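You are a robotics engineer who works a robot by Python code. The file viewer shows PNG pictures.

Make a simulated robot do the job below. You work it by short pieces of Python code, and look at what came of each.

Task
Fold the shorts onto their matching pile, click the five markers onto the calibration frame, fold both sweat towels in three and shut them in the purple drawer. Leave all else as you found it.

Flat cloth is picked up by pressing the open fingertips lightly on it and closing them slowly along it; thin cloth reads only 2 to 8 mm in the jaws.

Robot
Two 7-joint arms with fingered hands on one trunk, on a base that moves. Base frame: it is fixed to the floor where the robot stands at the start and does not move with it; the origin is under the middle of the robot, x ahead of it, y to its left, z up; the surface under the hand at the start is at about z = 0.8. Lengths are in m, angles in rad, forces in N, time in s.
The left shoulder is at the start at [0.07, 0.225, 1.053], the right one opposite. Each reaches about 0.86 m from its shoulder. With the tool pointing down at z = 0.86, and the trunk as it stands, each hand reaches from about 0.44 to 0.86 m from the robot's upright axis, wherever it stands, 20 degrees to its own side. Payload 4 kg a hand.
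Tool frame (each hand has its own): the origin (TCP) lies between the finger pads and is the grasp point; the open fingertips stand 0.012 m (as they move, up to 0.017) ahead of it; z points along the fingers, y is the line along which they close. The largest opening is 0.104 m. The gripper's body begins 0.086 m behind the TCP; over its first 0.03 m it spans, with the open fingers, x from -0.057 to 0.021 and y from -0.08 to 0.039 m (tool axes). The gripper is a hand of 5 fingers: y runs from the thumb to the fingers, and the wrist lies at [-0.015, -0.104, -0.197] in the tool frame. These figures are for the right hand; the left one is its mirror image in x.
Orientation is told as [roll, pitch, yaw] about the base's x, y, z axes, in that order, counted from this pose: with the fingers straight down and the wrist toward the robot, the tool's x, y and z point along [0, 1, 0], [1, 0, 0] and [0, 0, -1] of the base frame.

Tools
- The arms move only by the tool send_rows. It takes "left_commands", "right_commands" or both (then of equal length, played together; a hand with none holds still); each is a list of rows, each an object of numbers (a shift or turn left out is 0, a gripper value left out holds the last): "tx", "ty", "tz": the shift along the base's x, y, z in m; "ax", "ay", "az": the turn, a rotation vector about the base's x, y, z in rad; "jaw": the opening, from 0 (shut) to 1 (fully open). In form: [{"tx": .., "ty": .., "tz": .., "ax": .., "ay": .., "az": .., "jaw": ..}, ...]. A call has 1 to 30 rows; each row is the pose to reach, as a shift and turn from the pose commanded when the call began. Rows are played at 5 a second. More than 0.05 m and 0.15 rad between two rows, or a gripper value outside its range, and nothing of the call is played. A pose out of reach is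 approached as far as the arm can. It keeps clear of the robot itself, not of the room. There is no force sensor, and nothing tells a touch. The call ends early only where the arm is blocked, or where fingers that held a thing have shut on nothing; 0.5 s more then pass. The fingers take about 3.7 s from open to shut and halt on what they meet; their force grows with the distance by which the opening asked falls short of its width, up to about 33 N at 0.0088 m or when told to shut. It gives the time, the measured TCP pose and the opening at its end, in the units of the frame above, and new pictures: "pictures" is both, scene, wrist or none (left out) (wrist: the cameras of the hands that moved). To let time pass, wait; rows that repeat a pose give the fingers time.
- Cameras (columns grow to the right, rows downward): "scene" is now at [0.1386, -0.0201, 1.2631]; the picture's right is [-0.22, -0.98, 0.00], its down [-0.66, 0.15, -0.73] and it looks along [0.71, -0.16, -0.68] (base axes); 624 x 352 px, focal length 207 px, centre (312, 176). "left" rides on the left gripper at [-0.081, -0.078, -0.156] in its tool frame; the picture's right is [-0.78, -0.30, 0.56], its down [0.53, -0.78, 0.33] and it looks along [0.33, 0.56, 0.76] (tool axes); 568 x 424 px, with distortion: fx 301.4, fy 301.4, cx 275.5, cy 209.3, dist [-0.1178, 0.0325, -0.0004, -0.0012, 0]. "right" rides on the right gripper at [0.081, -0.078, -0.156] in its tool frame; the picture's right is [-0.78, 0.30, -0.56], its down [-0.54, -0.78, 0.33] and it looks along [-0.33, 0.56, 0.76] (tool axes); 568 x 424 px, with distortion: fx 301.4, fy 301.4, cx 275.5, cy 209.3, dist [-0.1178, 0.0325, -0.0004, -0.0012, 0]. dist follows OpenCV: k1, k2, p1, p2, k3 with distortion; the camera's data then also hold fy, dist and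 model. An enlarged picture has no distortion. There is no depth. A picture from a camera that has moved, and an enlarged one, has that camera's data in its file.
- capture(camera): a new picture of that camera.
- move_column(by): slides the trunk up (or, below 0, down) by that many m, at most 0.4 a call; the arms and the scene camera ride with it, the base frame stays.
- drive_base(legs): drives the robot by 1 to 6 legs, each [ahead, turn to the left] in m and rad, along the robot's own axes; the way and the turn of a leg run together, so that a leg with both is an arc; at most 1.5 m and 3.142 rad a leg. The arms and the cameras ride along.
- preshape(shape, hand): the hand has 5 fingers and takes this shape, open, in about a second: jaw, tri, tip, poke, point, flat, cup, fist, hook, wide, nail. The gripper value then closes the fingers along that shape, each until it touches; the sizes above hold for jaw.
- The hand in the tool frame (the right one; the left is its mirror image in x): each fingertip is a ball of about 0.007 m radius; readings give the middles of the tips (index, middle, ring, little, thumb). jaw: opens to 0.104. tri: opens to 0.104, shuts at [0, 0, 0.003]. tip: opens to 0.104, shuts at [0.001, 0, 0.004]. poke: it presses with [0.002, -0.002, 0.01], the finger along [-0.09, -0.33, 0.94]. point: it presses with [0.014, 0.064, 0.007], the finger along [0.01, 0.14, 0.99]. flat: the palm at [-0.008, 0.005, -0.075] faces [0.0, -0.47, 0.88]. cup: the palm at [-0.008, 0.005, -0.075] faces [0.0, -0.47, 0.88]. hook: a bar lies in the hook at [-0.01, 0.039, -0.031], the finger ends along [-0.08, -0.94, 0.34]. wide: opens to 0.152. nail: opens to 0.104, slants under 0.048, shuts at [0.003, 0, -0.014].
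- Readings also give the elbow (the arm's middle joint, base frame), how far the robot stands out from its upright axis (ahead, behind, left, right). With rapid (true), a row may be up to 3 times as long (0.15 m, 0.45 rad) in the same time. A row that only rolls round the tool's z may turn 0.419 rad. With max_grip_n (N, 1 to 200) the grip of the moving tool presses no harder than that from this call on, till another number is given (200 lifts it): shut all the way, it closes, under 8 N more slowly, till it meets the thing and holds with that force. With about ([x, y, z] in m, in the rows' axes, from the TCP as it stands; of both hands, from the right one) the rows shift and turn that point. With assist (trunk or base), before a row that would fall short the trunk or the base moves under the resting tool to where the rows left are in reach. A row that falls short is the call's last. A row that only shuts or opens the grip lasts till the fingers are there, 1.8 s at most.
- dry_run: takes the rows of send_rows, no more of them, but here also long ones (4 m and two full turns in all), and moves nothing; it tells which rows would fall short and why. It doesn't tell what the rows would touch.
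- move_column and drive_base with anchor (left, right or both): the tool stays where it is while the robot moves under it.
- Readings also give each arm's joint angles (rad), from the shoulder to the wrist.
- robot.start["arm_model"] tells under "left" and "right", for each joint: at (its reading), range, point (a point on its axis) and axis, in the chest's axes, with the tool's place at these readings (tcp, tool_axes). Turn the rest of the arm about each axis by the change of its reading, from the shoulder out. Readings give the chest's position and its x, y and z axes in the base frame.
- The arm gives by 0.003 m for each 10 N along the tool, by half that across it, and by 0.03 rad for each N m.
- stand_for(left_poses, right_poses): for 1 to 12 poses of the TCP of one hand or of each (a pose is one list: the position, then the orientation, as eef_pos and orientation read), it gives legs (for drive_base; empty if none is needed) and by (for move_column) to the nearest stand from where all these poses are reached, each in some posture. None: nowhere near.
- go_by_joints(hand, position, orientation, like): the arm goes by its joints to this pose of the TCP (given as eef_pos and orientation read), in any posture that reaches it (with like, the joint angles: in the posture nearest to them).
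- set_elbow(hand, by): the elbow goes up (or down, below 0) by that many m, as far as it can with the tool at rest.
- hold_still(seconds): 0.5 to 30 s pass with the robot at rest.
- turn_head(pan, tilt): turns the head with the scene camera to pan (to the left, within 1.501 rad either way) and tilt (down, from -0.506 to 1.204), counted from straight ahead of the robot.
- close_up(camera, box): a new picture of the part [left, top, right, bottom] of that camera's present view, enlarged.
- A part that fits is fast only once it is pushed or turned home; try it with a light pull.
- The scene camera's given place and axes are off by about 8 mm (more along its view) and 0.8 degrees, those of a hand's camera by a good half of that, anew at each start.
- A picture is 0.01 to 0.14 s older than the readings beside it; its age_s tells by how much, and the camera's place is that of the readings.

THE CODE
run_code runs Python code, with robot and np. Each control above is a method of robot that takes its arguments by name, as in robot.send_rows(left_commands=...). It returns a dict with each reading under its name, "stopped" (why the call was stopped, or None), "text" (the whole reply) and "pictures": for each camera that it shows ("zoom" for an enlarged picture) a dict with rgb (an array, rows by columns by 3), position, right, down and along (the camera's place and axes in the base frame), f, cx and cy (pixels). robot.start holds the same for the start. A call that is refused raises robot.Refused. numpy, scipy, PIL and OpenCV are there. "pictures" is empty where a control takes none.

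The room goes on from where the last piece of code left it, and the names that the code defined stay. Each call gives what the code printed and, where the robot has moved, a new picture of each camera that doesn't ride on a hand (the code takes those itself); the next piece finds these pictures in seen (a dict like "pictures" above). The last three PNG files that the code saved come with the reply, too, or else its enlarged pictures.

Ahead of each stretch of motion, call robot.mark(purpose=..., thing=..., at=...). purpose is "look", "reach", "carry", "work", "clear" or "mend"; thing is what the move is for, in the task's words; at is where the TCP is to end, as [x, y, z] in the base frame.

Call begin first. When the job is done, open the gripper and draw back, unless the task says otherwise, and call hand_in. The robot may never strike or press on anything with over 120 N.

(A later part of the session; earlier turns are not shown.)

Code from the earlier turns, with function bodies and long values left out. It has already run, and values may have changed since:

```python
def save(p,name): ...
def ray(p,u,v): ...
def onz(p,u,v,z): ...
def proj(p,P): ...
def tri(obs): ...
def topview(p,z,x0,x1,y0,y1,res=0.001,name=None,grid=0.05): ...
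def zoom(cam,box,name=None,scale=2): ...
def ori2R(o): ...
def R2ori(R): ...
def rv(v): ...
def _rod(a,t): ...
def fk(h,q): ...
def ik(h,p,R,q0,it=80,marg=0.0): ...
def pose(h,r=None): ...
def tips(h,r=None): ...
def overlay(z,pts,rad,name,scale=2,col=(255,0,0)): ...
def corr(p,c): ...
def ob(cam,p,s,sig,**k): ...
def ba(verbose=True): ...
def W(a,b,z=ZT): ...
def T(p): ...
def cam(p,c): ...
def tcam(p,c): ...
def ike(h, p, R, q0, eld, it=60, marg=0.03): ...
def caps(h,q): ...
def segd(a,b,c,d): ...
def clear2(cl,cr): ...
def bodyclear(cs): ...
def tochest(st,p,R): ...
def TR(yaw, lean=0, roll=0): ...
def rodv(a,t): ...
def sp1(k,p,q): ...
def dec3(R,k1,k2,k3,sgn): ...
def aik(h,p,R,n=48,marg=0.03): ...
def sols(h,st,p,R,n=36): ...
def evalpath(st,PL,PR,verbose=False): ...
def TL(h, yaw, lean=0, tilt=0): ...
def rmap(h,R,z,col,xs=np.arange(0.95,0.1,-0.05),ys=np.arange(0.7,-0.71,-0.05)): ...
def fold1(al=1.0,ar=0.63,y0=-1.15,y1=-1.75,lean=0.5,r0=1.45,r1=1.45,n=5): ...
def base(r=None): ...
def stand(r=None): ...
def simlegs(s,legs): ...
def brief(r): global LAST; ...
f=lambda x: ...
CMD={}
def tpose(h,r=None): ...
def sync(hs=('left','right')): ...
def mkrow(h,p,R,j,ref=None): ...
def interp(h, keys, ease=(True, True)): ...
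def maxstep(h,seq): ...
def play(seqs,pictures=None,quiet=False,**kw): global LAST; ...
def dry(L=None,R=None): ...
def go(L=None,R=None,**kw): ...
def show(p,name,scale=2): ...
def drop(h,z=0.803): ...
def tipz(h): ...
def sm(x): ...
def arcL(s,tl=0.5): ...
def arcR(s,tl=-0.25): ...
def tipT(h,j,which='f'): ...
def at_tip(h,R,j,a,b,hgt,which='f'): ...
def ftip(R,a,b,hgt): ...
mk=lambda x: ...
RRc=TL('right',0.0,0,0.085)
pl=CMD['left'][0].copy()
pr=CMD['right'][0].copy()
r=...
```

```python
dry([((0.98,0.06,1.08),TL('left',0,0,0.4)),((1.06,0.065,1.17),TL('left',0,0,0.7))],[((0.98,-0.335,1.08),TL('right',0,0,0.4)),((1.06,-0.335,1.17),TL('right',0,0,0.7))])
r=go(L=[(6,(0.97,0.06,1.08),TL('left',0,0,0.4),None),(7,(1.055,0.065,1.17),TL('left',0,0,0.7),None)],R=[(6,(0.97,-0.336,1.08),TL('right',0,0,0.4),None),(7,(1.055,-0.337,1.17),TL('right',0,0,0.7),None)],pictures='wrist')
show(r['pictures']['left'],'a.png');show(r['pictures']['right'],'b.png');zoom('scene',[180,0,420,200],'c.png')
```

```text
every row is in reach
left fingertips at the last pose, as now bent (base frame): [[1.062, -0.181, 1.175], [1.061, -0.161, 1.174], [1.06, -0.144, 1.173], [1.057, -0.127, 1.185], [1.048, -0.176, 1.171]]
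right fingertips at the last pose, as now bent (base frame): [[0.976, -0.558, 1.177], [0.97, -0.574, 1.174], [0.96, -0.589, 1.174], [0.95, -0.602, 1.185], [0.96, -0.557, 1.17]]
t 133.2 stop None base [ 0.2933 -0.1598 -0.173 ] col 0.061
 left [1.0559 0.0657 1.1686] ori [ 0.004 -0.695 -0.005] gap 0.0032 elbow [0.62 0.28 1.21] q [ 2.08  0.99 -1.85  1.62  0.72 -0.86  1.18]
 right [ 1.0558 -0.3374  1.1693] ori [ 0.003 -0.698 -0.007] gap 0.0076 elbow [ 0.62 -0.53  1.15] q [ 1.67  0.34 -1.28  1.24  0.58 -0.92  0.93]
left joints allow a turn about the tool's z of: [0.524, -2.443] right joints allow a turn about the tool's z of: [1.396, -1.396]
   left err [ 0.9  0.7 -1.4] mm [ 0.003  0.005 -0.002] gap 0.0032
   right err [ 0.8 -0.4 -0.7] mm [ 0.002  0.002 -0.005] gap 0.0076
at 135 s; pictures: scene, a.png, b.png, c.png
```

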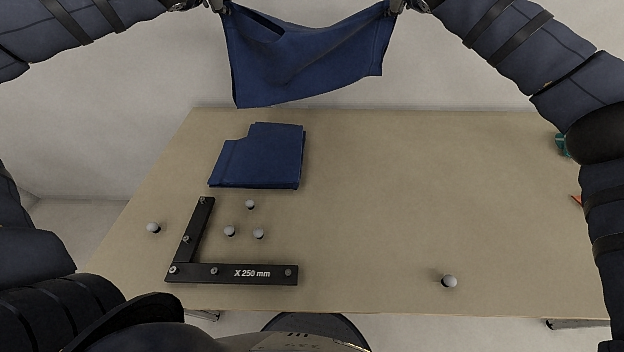

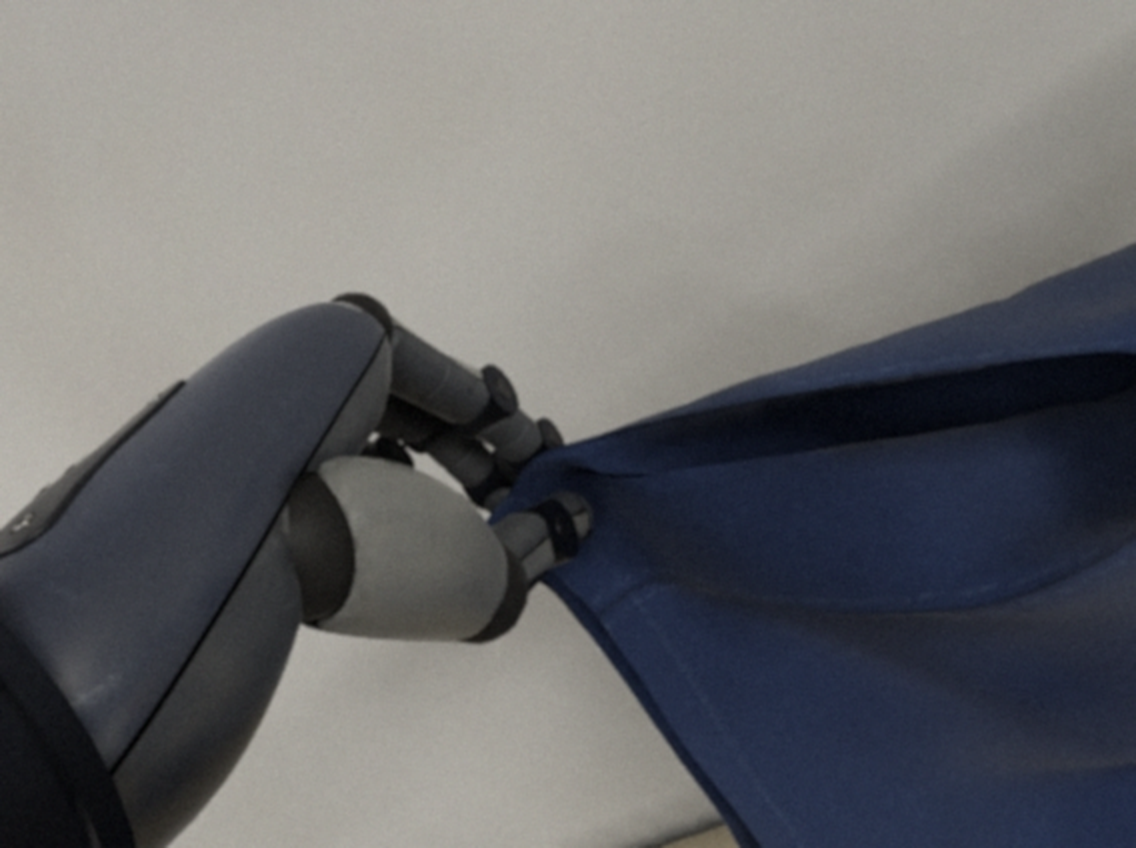

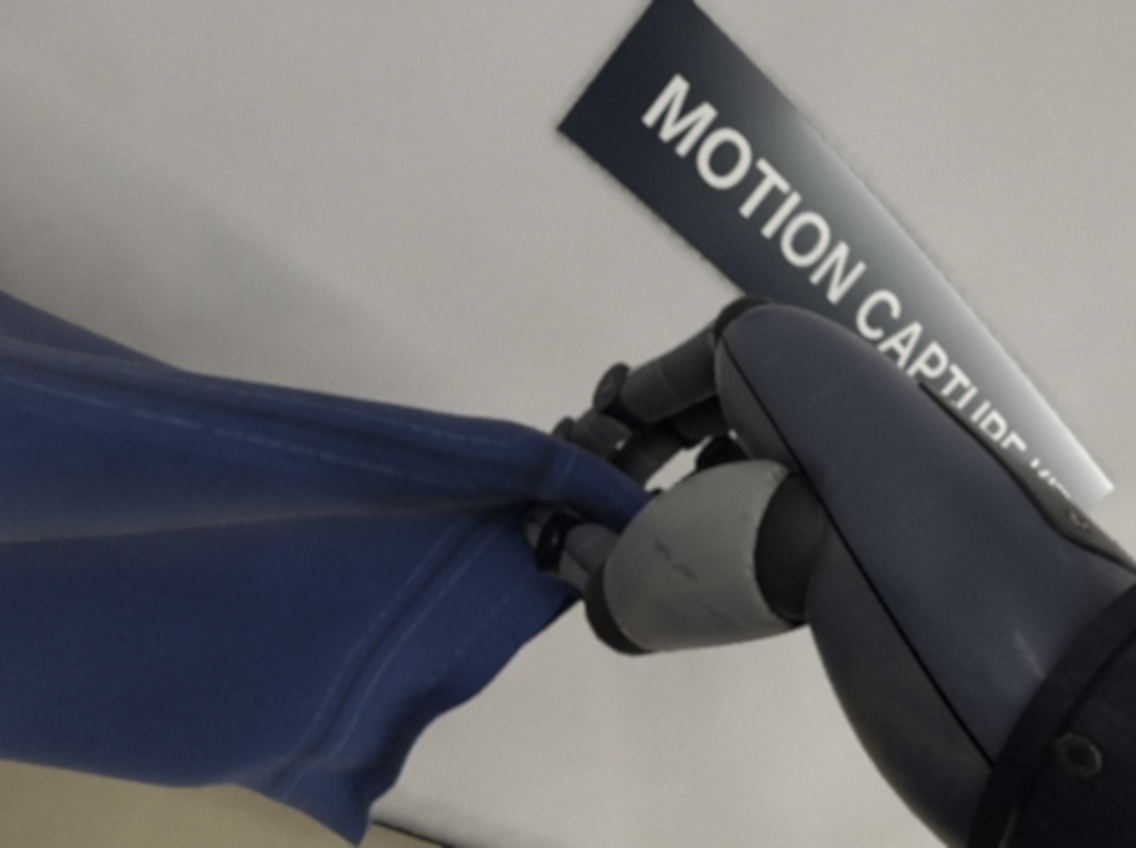

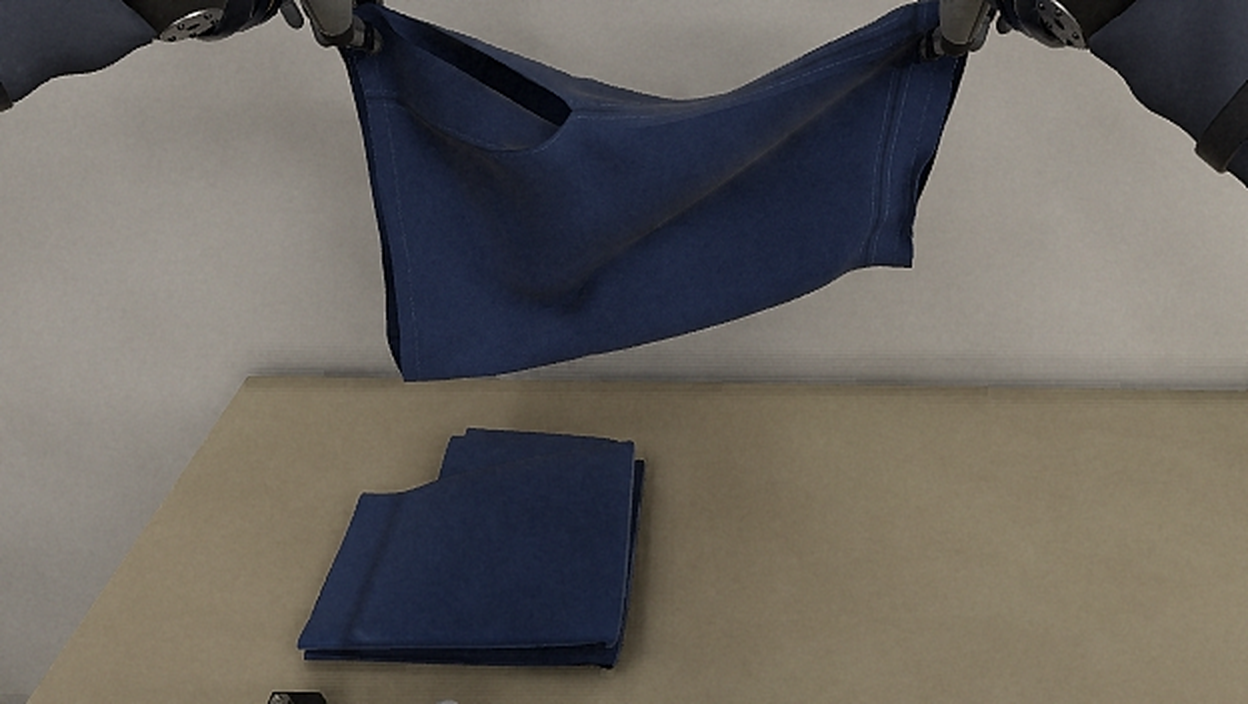

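```python
Zq=zoom('scene',[180,0,420,200]);tc=tcam(Zq,'scene')
def ona(c,u,v,a):
    o,d=ray(c,u,v); return o+d*(a-o[0])/d[0]
print(ona(tc,404/2,380/2,1.055),ona(tc,911/2,266/2,1.055),ona(tc,600/2,355/2,1.055))
robot.mark(purpose='carry',thing='shorts',at=W(0.85,0.068,0.86).tolist())
def both(n,a,z,t,dz=0.02,da=0.0,bl=0.068,br=-0.344):
    return (n,(a,bl,z),TL('left',0,0,t),None),(n,(a+da,br,z-dz),TL('right',0,0,t),None)
K=[both(5,1.08,1.105,0.75),both(3,1.06,1.065,0.7),both(5,0.98,1.0,0.6,da=-0.005),both(5,0.9,0.93,0.45,da=-0.01)]
r=go(L=[k[0] for k in K],R=[k[1] for k in K],pictures='wrist')
show(r['pictures']['left'],'a.png');show(r['pictures']['right'],'b.png');zoom('scene',[180,70,420,210],'c.png')
```

```text
[1.055  0.1107 0.8999] [ 1.055  -0.3581  1.0181] [ 1.055  -0.0854  0.9301]
t 139.0 stop None base [ 0.2933 -0.1598 -0.173 ] col 0.060
 left [0.9009 0.0688 0.9295] ori [-0.003 -0.456  0.004] gap 0.0032 elbow [0.56 0.34 1.13] q [ 1.79  1.29 -2.01  2.21  0.34 -1.04  1.56]
 right [ 0.8903 -0.3446  0.9098] ori [ 0.002 -0.45   0.   ] gap 0.0076 elbow [ 0.54 -0.62  1.03] q [ 1.25  0.68 -1.41  1.95  0.3  -1.15  1.28]
left joints allow a turn about the tool's z of: [0.698, -1.745] right joints allow a turn about the tool's z of: [1.92, -0.873]
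   left err [ 0.9  0.8 -0.5] mm [-0.003 -0.006  0.003] gap 0.0032
   right err [ 0.3 -0.6 -0.2] mm [ 0.002 -0.     0.001] gap 0.0076
at 139 s; pictures: scene, a.png, b.png, c.png
```

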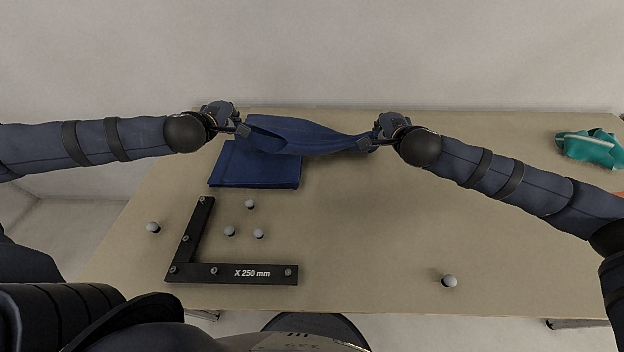

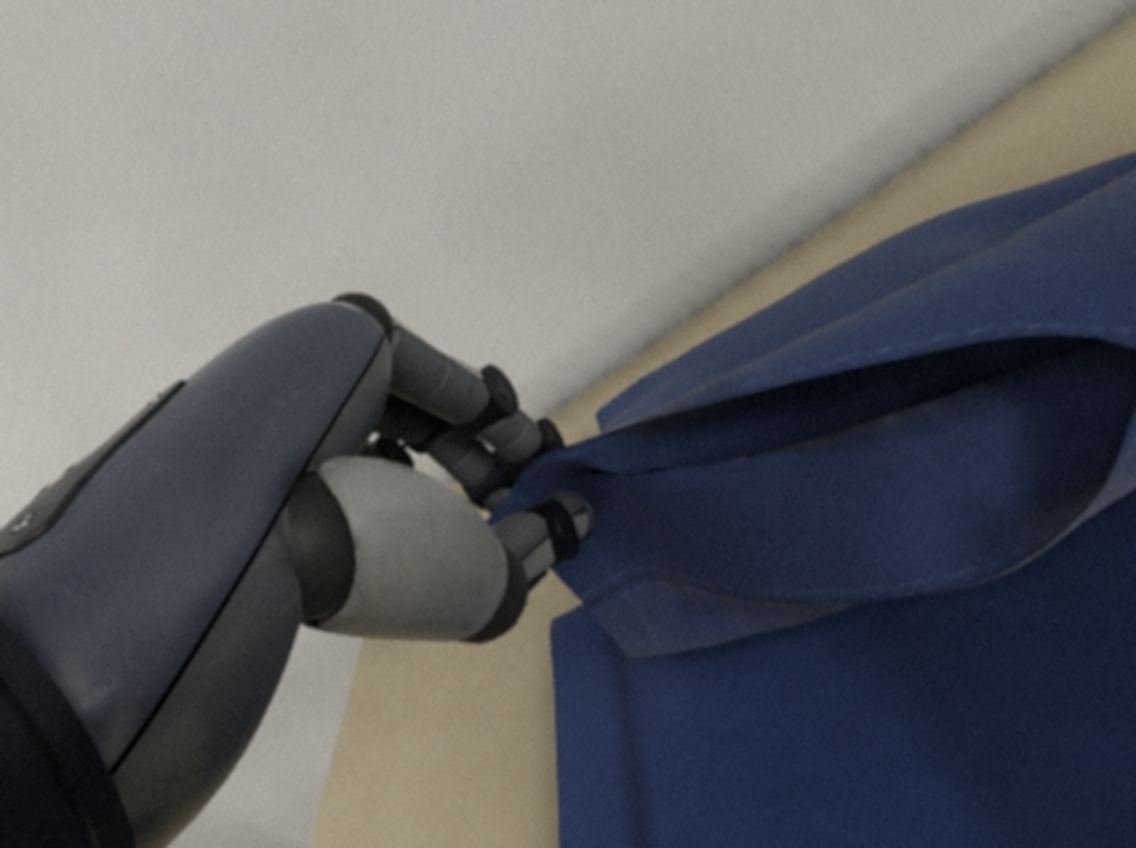

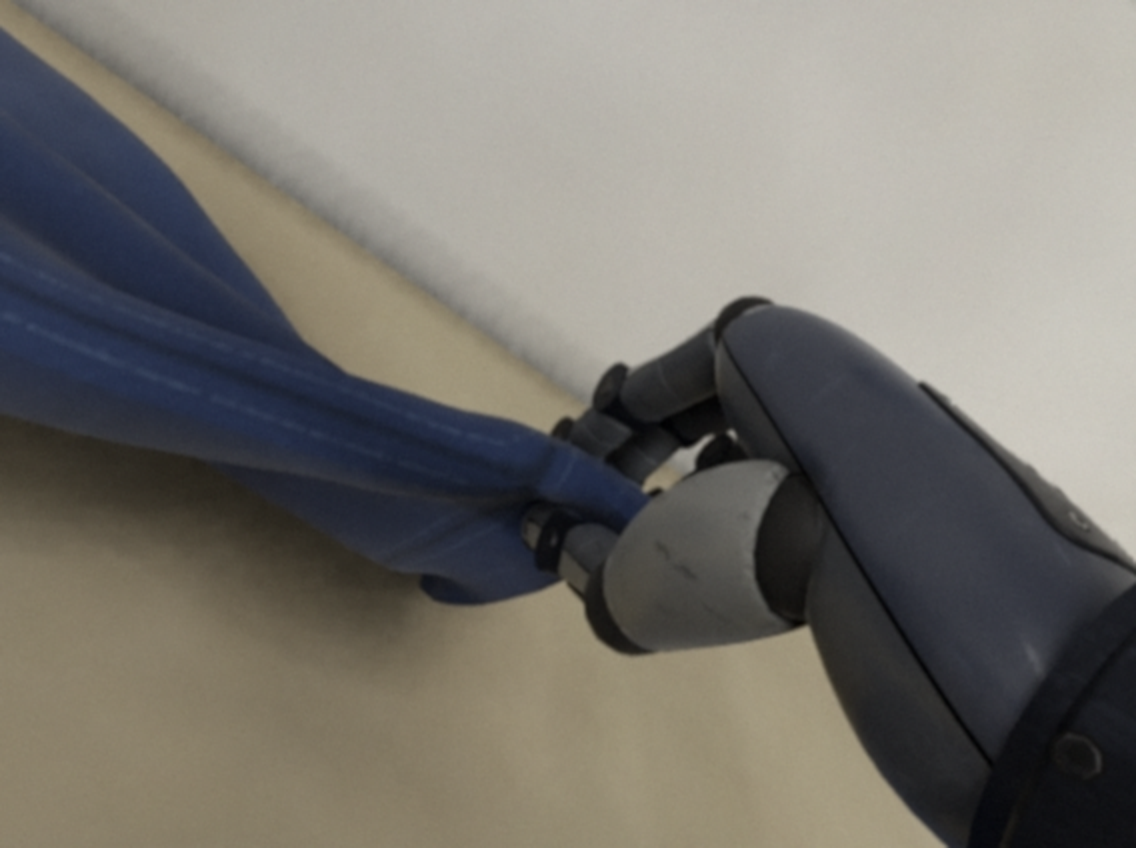

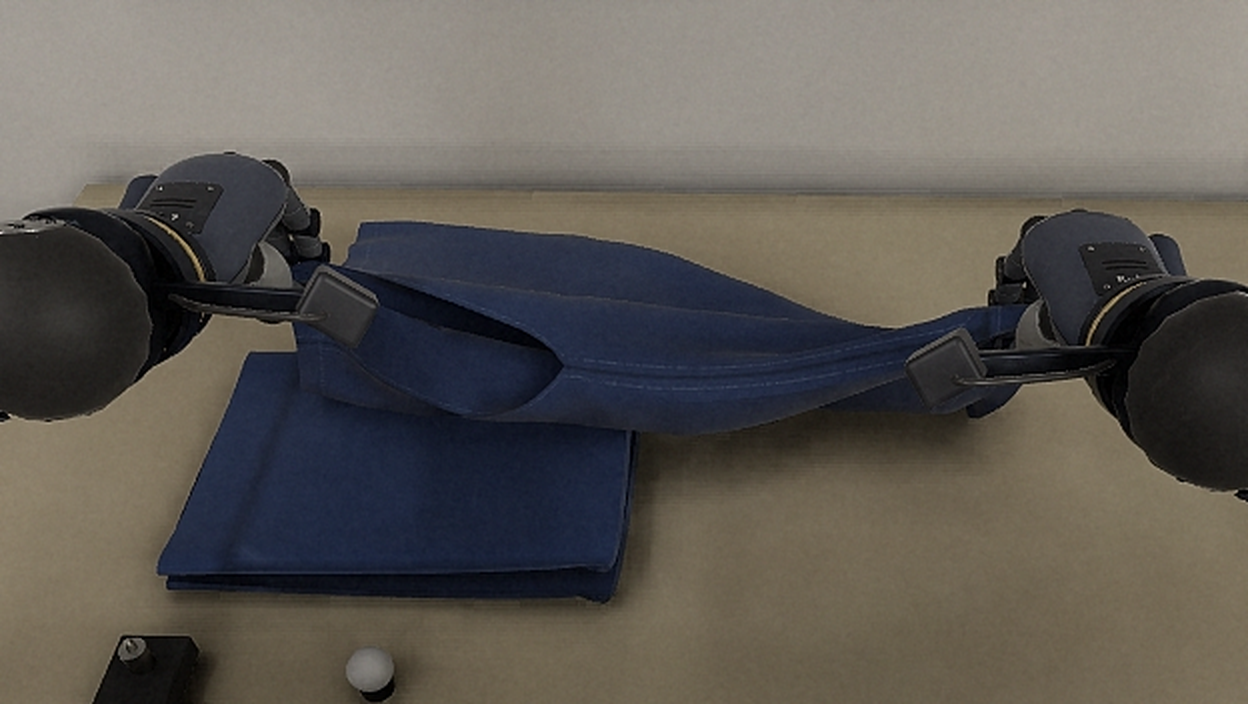

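```python
K=[both(5,0.83,0.9,0.4,dz=0.03,da=-0.005),both(5,0.836,0.856,0.35,dz=0.03,da=-0.005)]
r=go(L=[k[0] for k in K],R=[k[1] for k in K],pictures='wrist')
show(r['pictures']['left'],'a.png');show(r['pictures']['right'],'b.png');Zp=zoom('scene',[180,90,420,220],'c.png')
```

```text
t 141.6 stop None base [ 0.2932 -0.1599 -0.173 ] col 0.061
 left [0.8366 0.0687 0.8559] ori [-0.003 -0.349 -0.   ] gap 0.0029 elbow [0.55 0.35 1.11] q [ 1.62  1.34 -2.05  2.32  0.2  -1.09  1.66]
 right [ 0.8308 -0.3451  0.8258] ori [ 0.002 -0.349 -0.003] gap 0.0072 elbow [ 0.52 -0.63  1.  ] q [ 1.09  0.73 -1.47  2.04  0.19 -1.18  1.36]
left joints allow a turn about the tool's z of: [0.698, -1.571] right joints allow a turn about the tool's z of: [1.745, -1.047]
   left err [ 0.6  0.7 -0.1] mm [-0.003  0.001 -0.001] gap 0.0029
   right err [-0.2 -1.1 -0.2] mm [ 0.002  0.001 -0.002] gap 0.0072
at 142 s; pictures: scene, a.png, b.png, c.png
```

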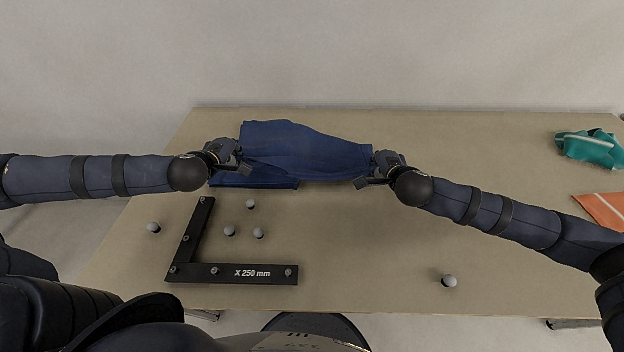

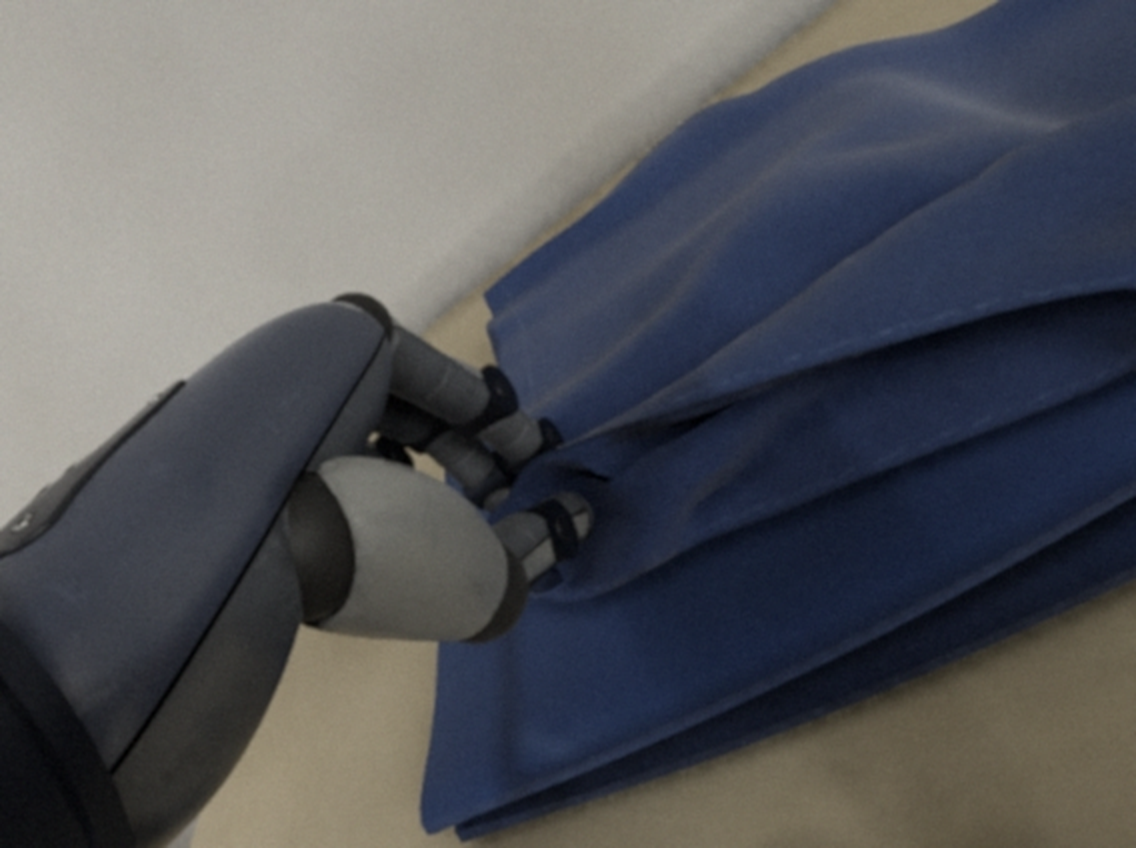

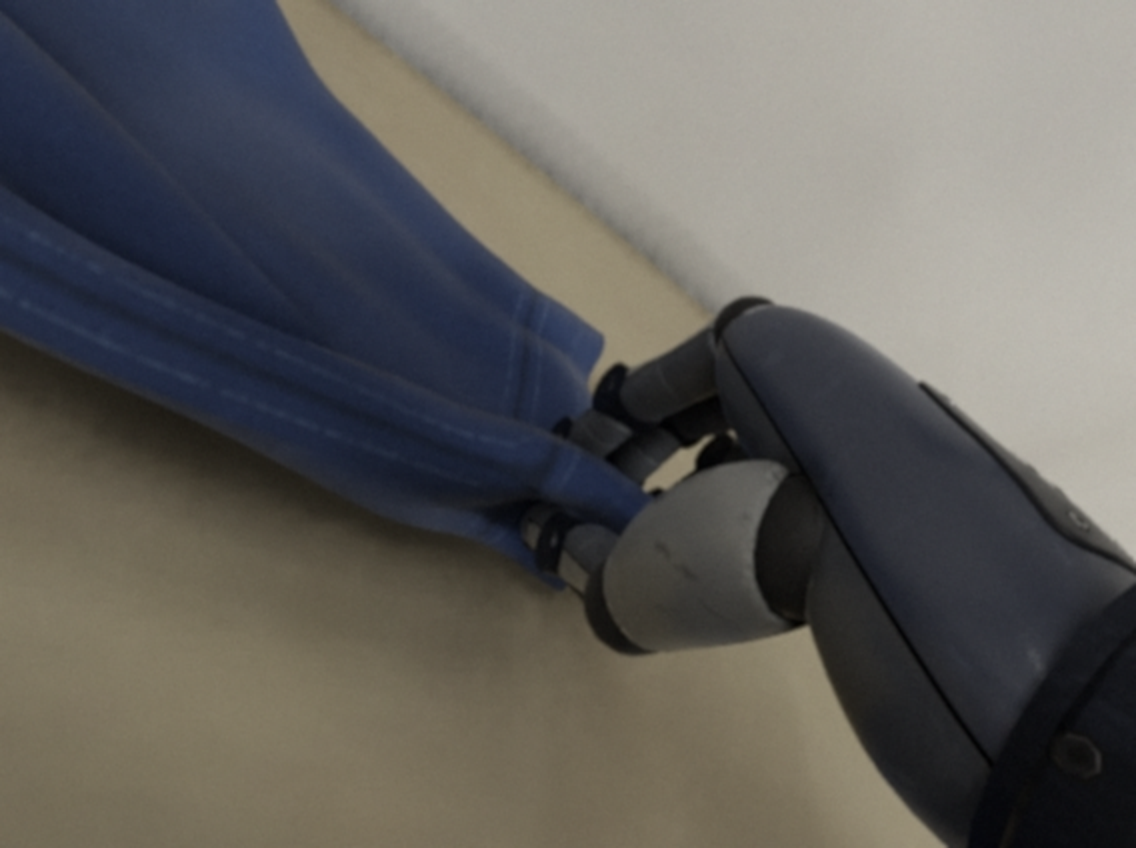

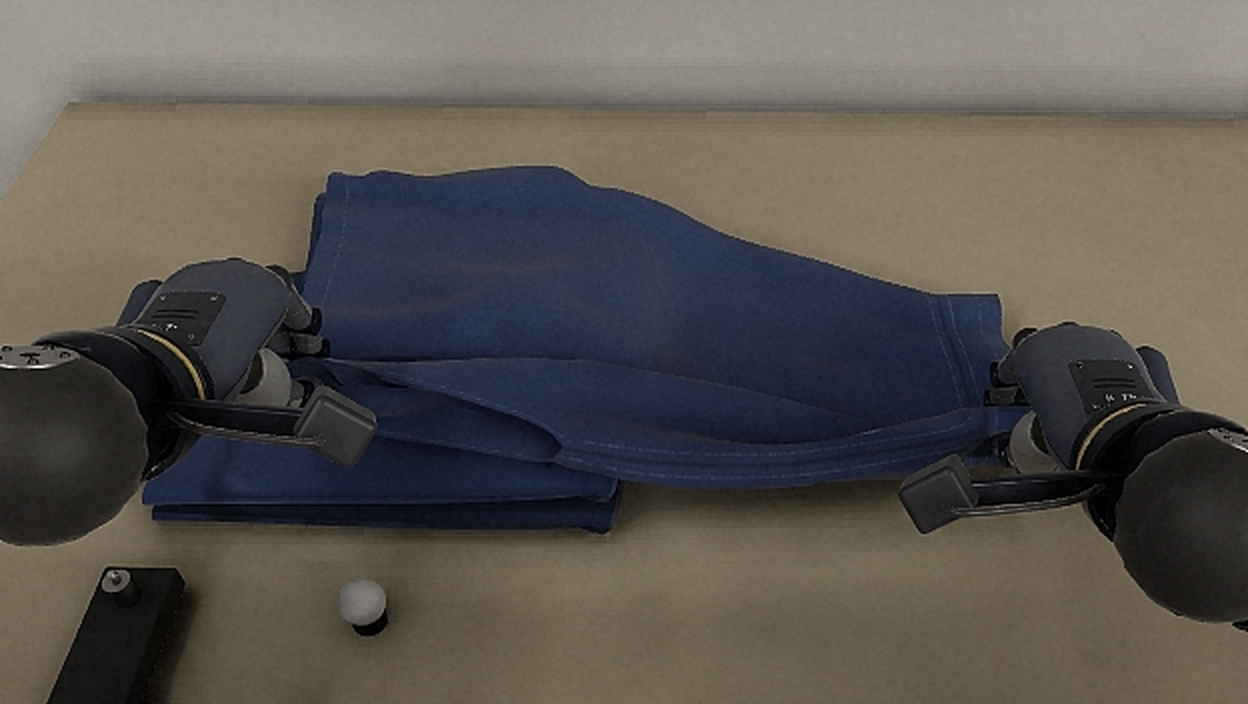

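```python
K=[both(4,0.812,0.856,0.3,dz=0.029,da=-0.004)]
r=go(L=[k[0] for k in K],R=[k[1] for k in K],quiet=True)
robot.mark(purpose='clear',thing='shorts',at=W(0.78,0.0,0.95).tolist())
r=go(L=[(6,(0.803,0.068,0.859),TL('left',0,0,0.1),0.35),(4,(0.772,0.068,0.863),TL('left',0,0,0.0),0.4),(5,(0.78,0.04,0.95),TL('left',-0.35,0,0),0.5)],
     R=[(6,(0.8,-0.344,0.83),TL('right',0,0,0.1),0.35),(4,(0.768,-0.344,0.833),TL('right',0,0,0.0),0.4),(5,(0.74,-0.4,0.92),None,0.5)],pictures='wrist')
show(r['pictures']['left'],'a.png');Zp=zoom('scene',[180,90,420,220],'b.png')
topview(tcam(Zp,'scene'),0.835,0.7,1.15,-0.45,0.25,0.0006,'c.png',0.05)
```

```text
left err [0.7 0.5 0.4] mm [ 0.005 -0.004  0.001] gap 0.0029
   right err [ 0.6 -0.9  0.4] mm [ 0.002 -0.002 -0.   ] gap 0.0072
t 147.2 stop None base [ 0.2933 -0.1598 -0.173 ] col 0.061
 left [0.7808 0.0405 0.9495] ori [ 0.003  0.    -0.351] gap 0.0511 elbow [0.53 0.36 1.14] q [ 1.99  1.39 -1.89  2.33  1.22 -1.13  0.85]
 right [ 0.7402 -0.4003  0.9199] ori [0.002 0.002 0.002] gap 0.0511 elbow [ 0.48 -0.68  1.07] q [ 1.35  0.96 -1.3   2.25  0.95 -1.41  1.1 ]
left joints allow a turn about the tool's z of: [3.665, -2.094] right joints allow a turn about the tool's z of: [1.92, -3.84]
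   left err [ 0.8  0.5 -0.5] mm [ 0.003 -0.001 -0.001] gap 0.0511
   right err [ 0.2 -0.3 -0.1] mm [0.002 0.002 0.002] gap 0.0511
at 147 s; pictures: scene, a.png, b.png, c.png
```

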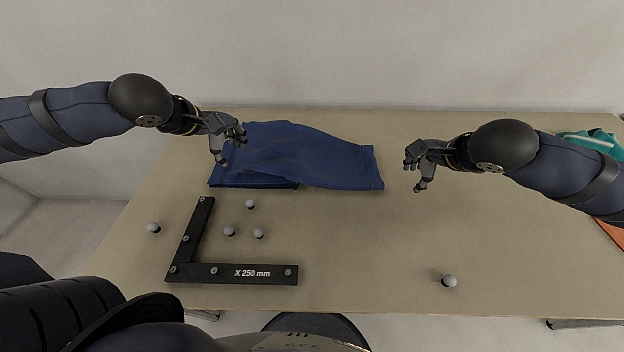

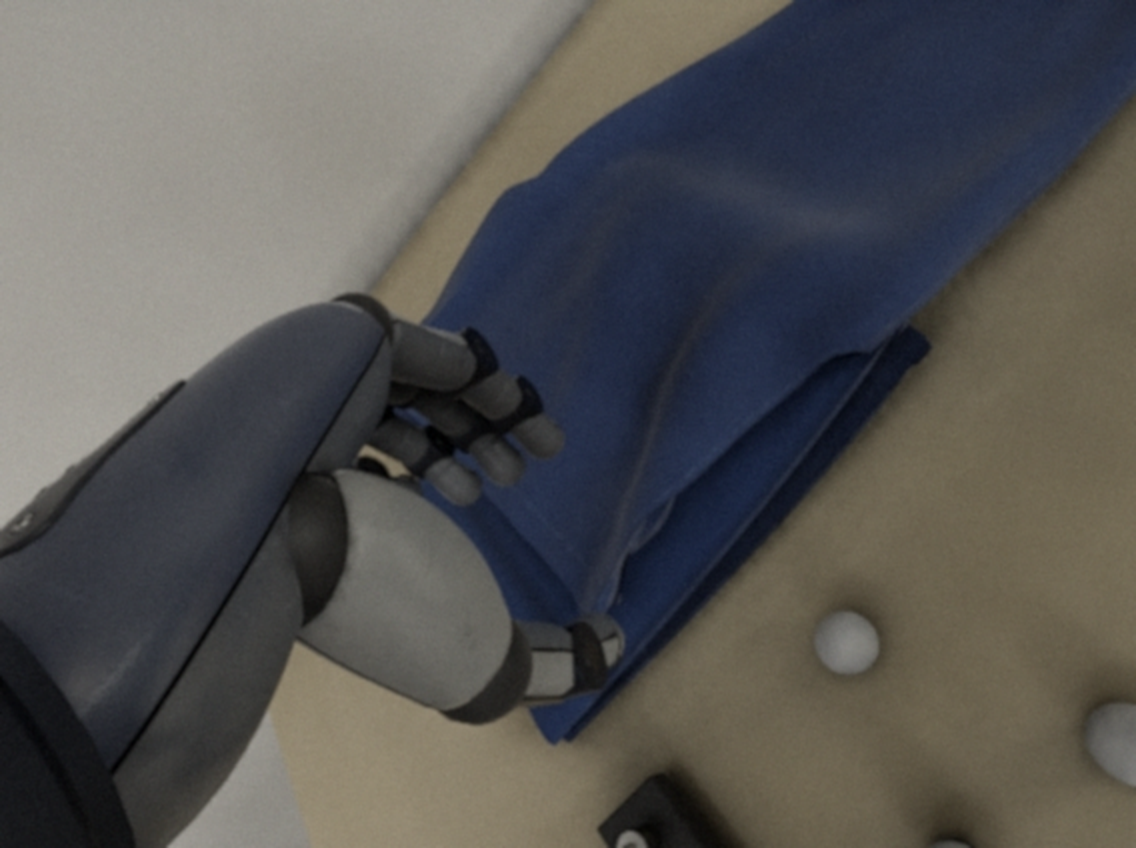

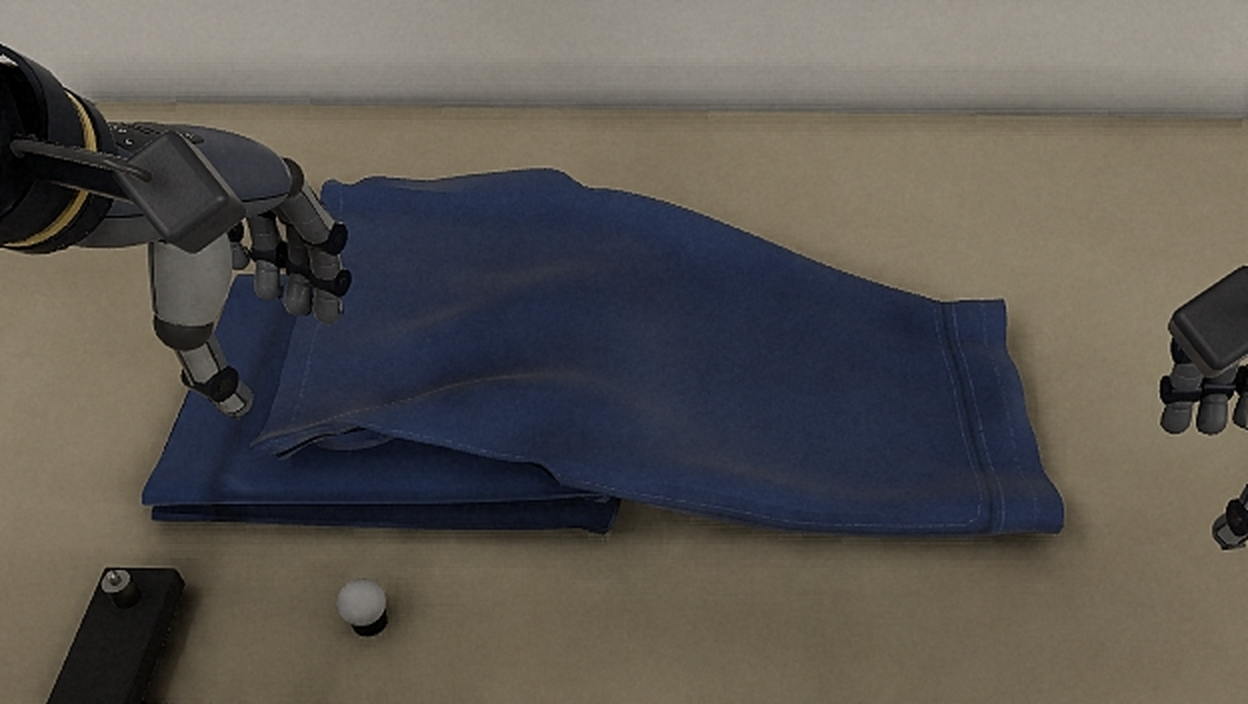

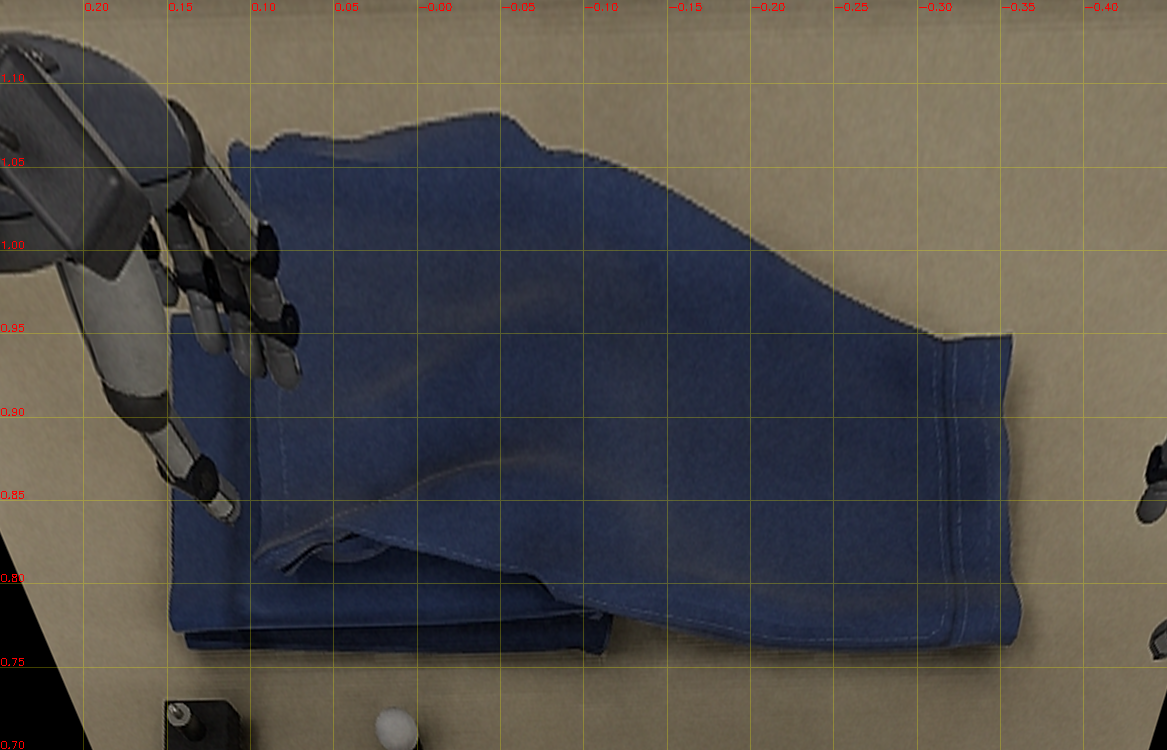

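```python
Rw=TL('left',-1.57,0,-0.07); j=0.6
pw=at_tip('left',Rw,j,0.888,-0.388,0.035); print(pw)
robot.mark(purpose='reach',thing='shorts',at=W(*(pw-[0,0,0.035])).tolist())
r=go(L=[(12,pw+[-0.005,0.02,0.04],Rw,j),(3,pw,None,None)],pictures='wrist'); print(tipz('left'))
overlay(cam(r['pictures']['left'],'left'),drop('left',0.803),0.004,'a.png');zoom('right',[130,0,400,240],'b.png')
```

```text
[ 0.885  -0.3497  0.8487]
t 150.8 stop None base [ 0.2933 -0.1598 -0.173 ] col 0.061
 left [ 0.8854 -0.3492  0.8476] ori [ 0.     0.07  -1.563] gap 0.0616 elbow [ 0.73 -0.    1.09] q [ 1.49  0.06 -1.65  0.92  1.9  -0.97 -0.65]
 right [ 0.7404 -0.4004  0.9196] ori [0.002 0.002 0.002] gap 0.0511 elbow [ 0.48 -0.68  1.07] q [ 1.35  0.96 -1.3   2.25  0.95 -1.41  1.1 ]
left joints allow a turn about the tool's z of: [0.349, -1.571]
   left err [ 0.5  0.5 -1.1] mm [ 0.    -0.     0.007] gap 0.0616
[34.3 34.3 37.6 50.1 40.3]
at 151 s; pictures: scene, a.png, b.png
```

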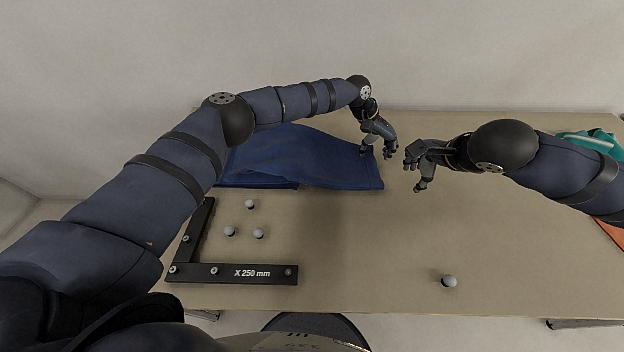

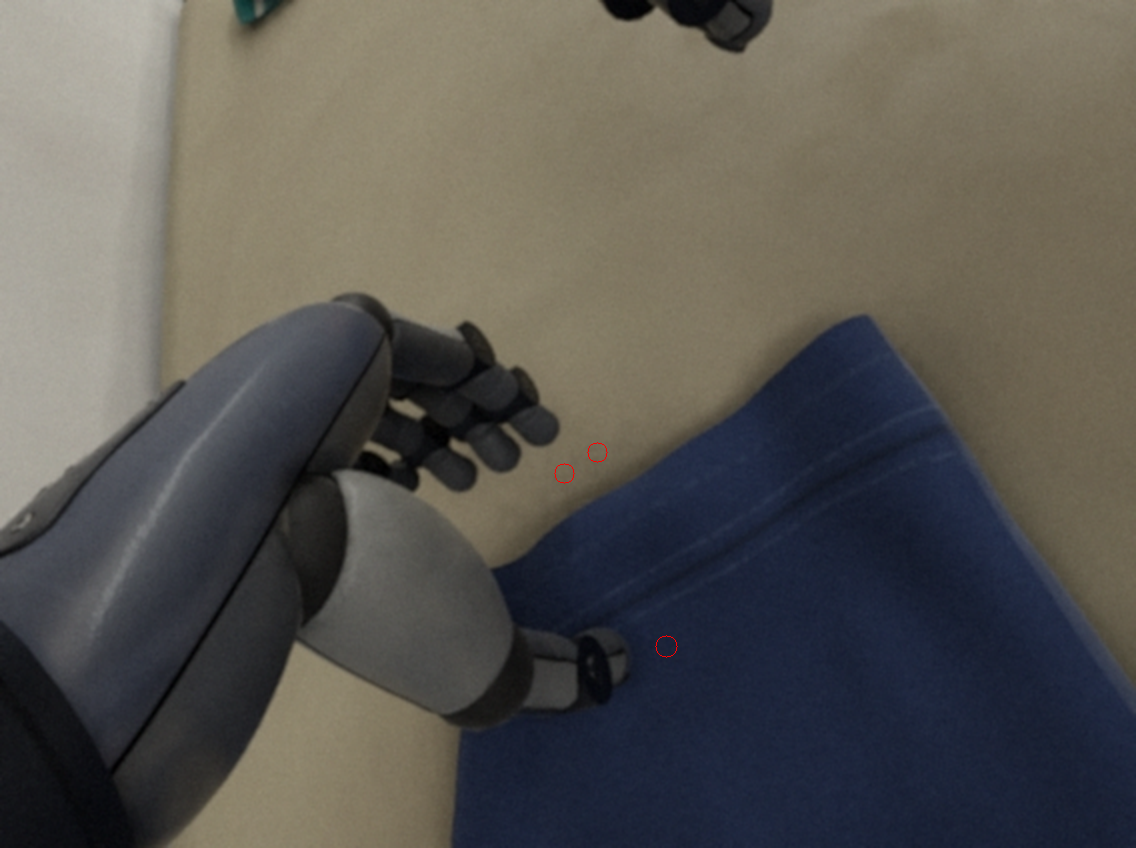

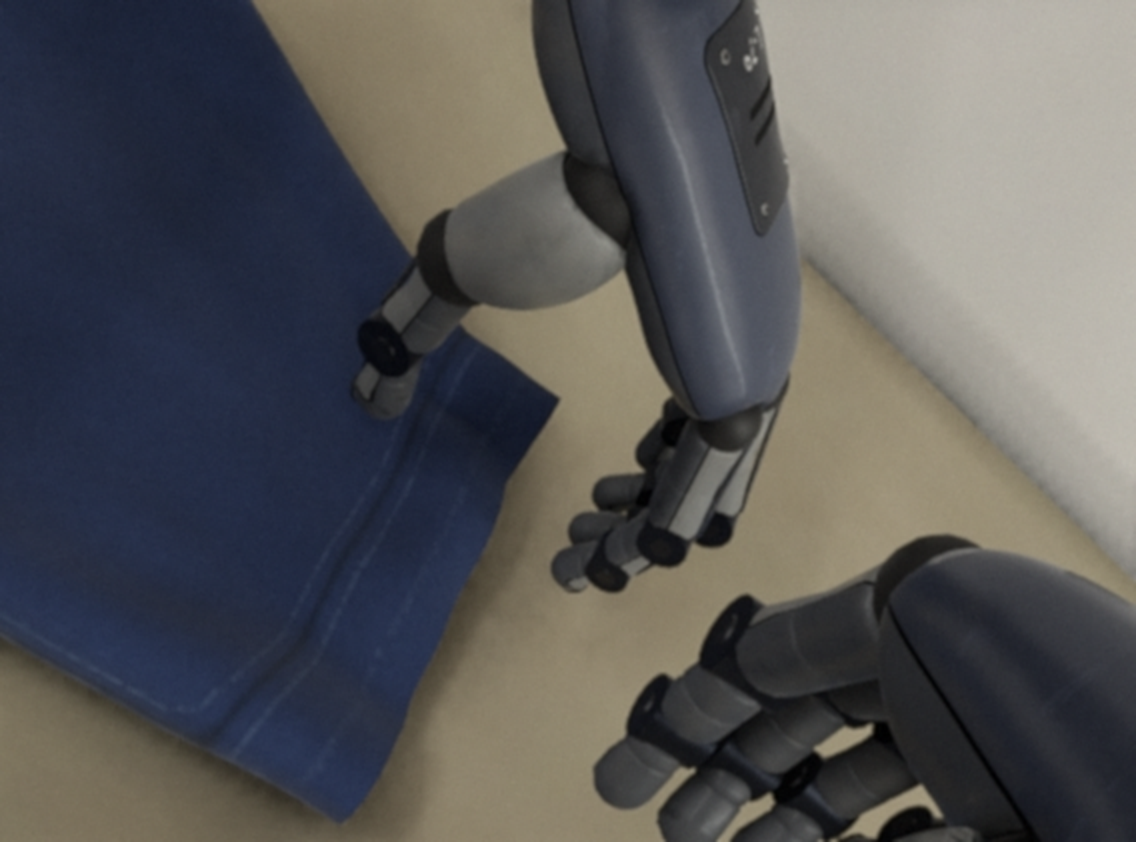

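```python
p=at_tip('left',Rw,j,0.88,-0.384,-0.001)
r=go(L=[(5,p,None,None)],quiet=True); print(tipz('left'))
robot.mark(purpose='work',thing='shorts',at=W(0.877,0.1,0.86).tolist())
r=go(L=[(16,p+[0,0.024,-0.0005],None,0.0),(2,None,None,None)],quiet=True); print(tipz('left'))
r=go(L=[(6,(0.877,-0.295,0.885),TL('left',-1.57,0,-0.05),None)],pictures='wrist')
show(r['pictures']['left'],'a.png');zoom('right',[100,0,400,240],'b.png');zoom('scene',[250,90,430,220],'c.png')
```

```text
left err [1.  0.  1.4] mm [-0.004 -0.002 -0.002] gap 0.0616
[ 0.9  0.9  4.3 16.9  6.6]
   left err [ 0.7 -0.9  2.3] mm [-0.004  0.    -0.002] gap 0.0047
[ 2.5  2.6  6.9 19.2  8.3]
t 158.0 stop None base [ 0.2933 -0.1598 -0.173 ] col 0.061
 left [ 0.8776 -0.2943  0.8839] ori [ 0.     0.051 -1.567] gap 0.0000 elbow [0.73 0.07 1.11] q [ 1.56  0.27 -1.65  1.19  1.91 -0.97 -0.58]
 right [ 0.7405 -0.4005  0.9196] ori [0.003 0.002 0.002] gap 0.0511 elbow [ 0.48 -0.68  1.07] q [ 1.35  0.96 -1.3   2.25  0.95 -1.41  1.1 ]
left joints allow a turn about the tool's z of: [0.698, -2.618]
   left err [ 0.6  0.7 -1.1] mm [0.001 0.    0.003] gap 0.0
at 158 s; pictures: scene, a.png, b.png, c.png
```

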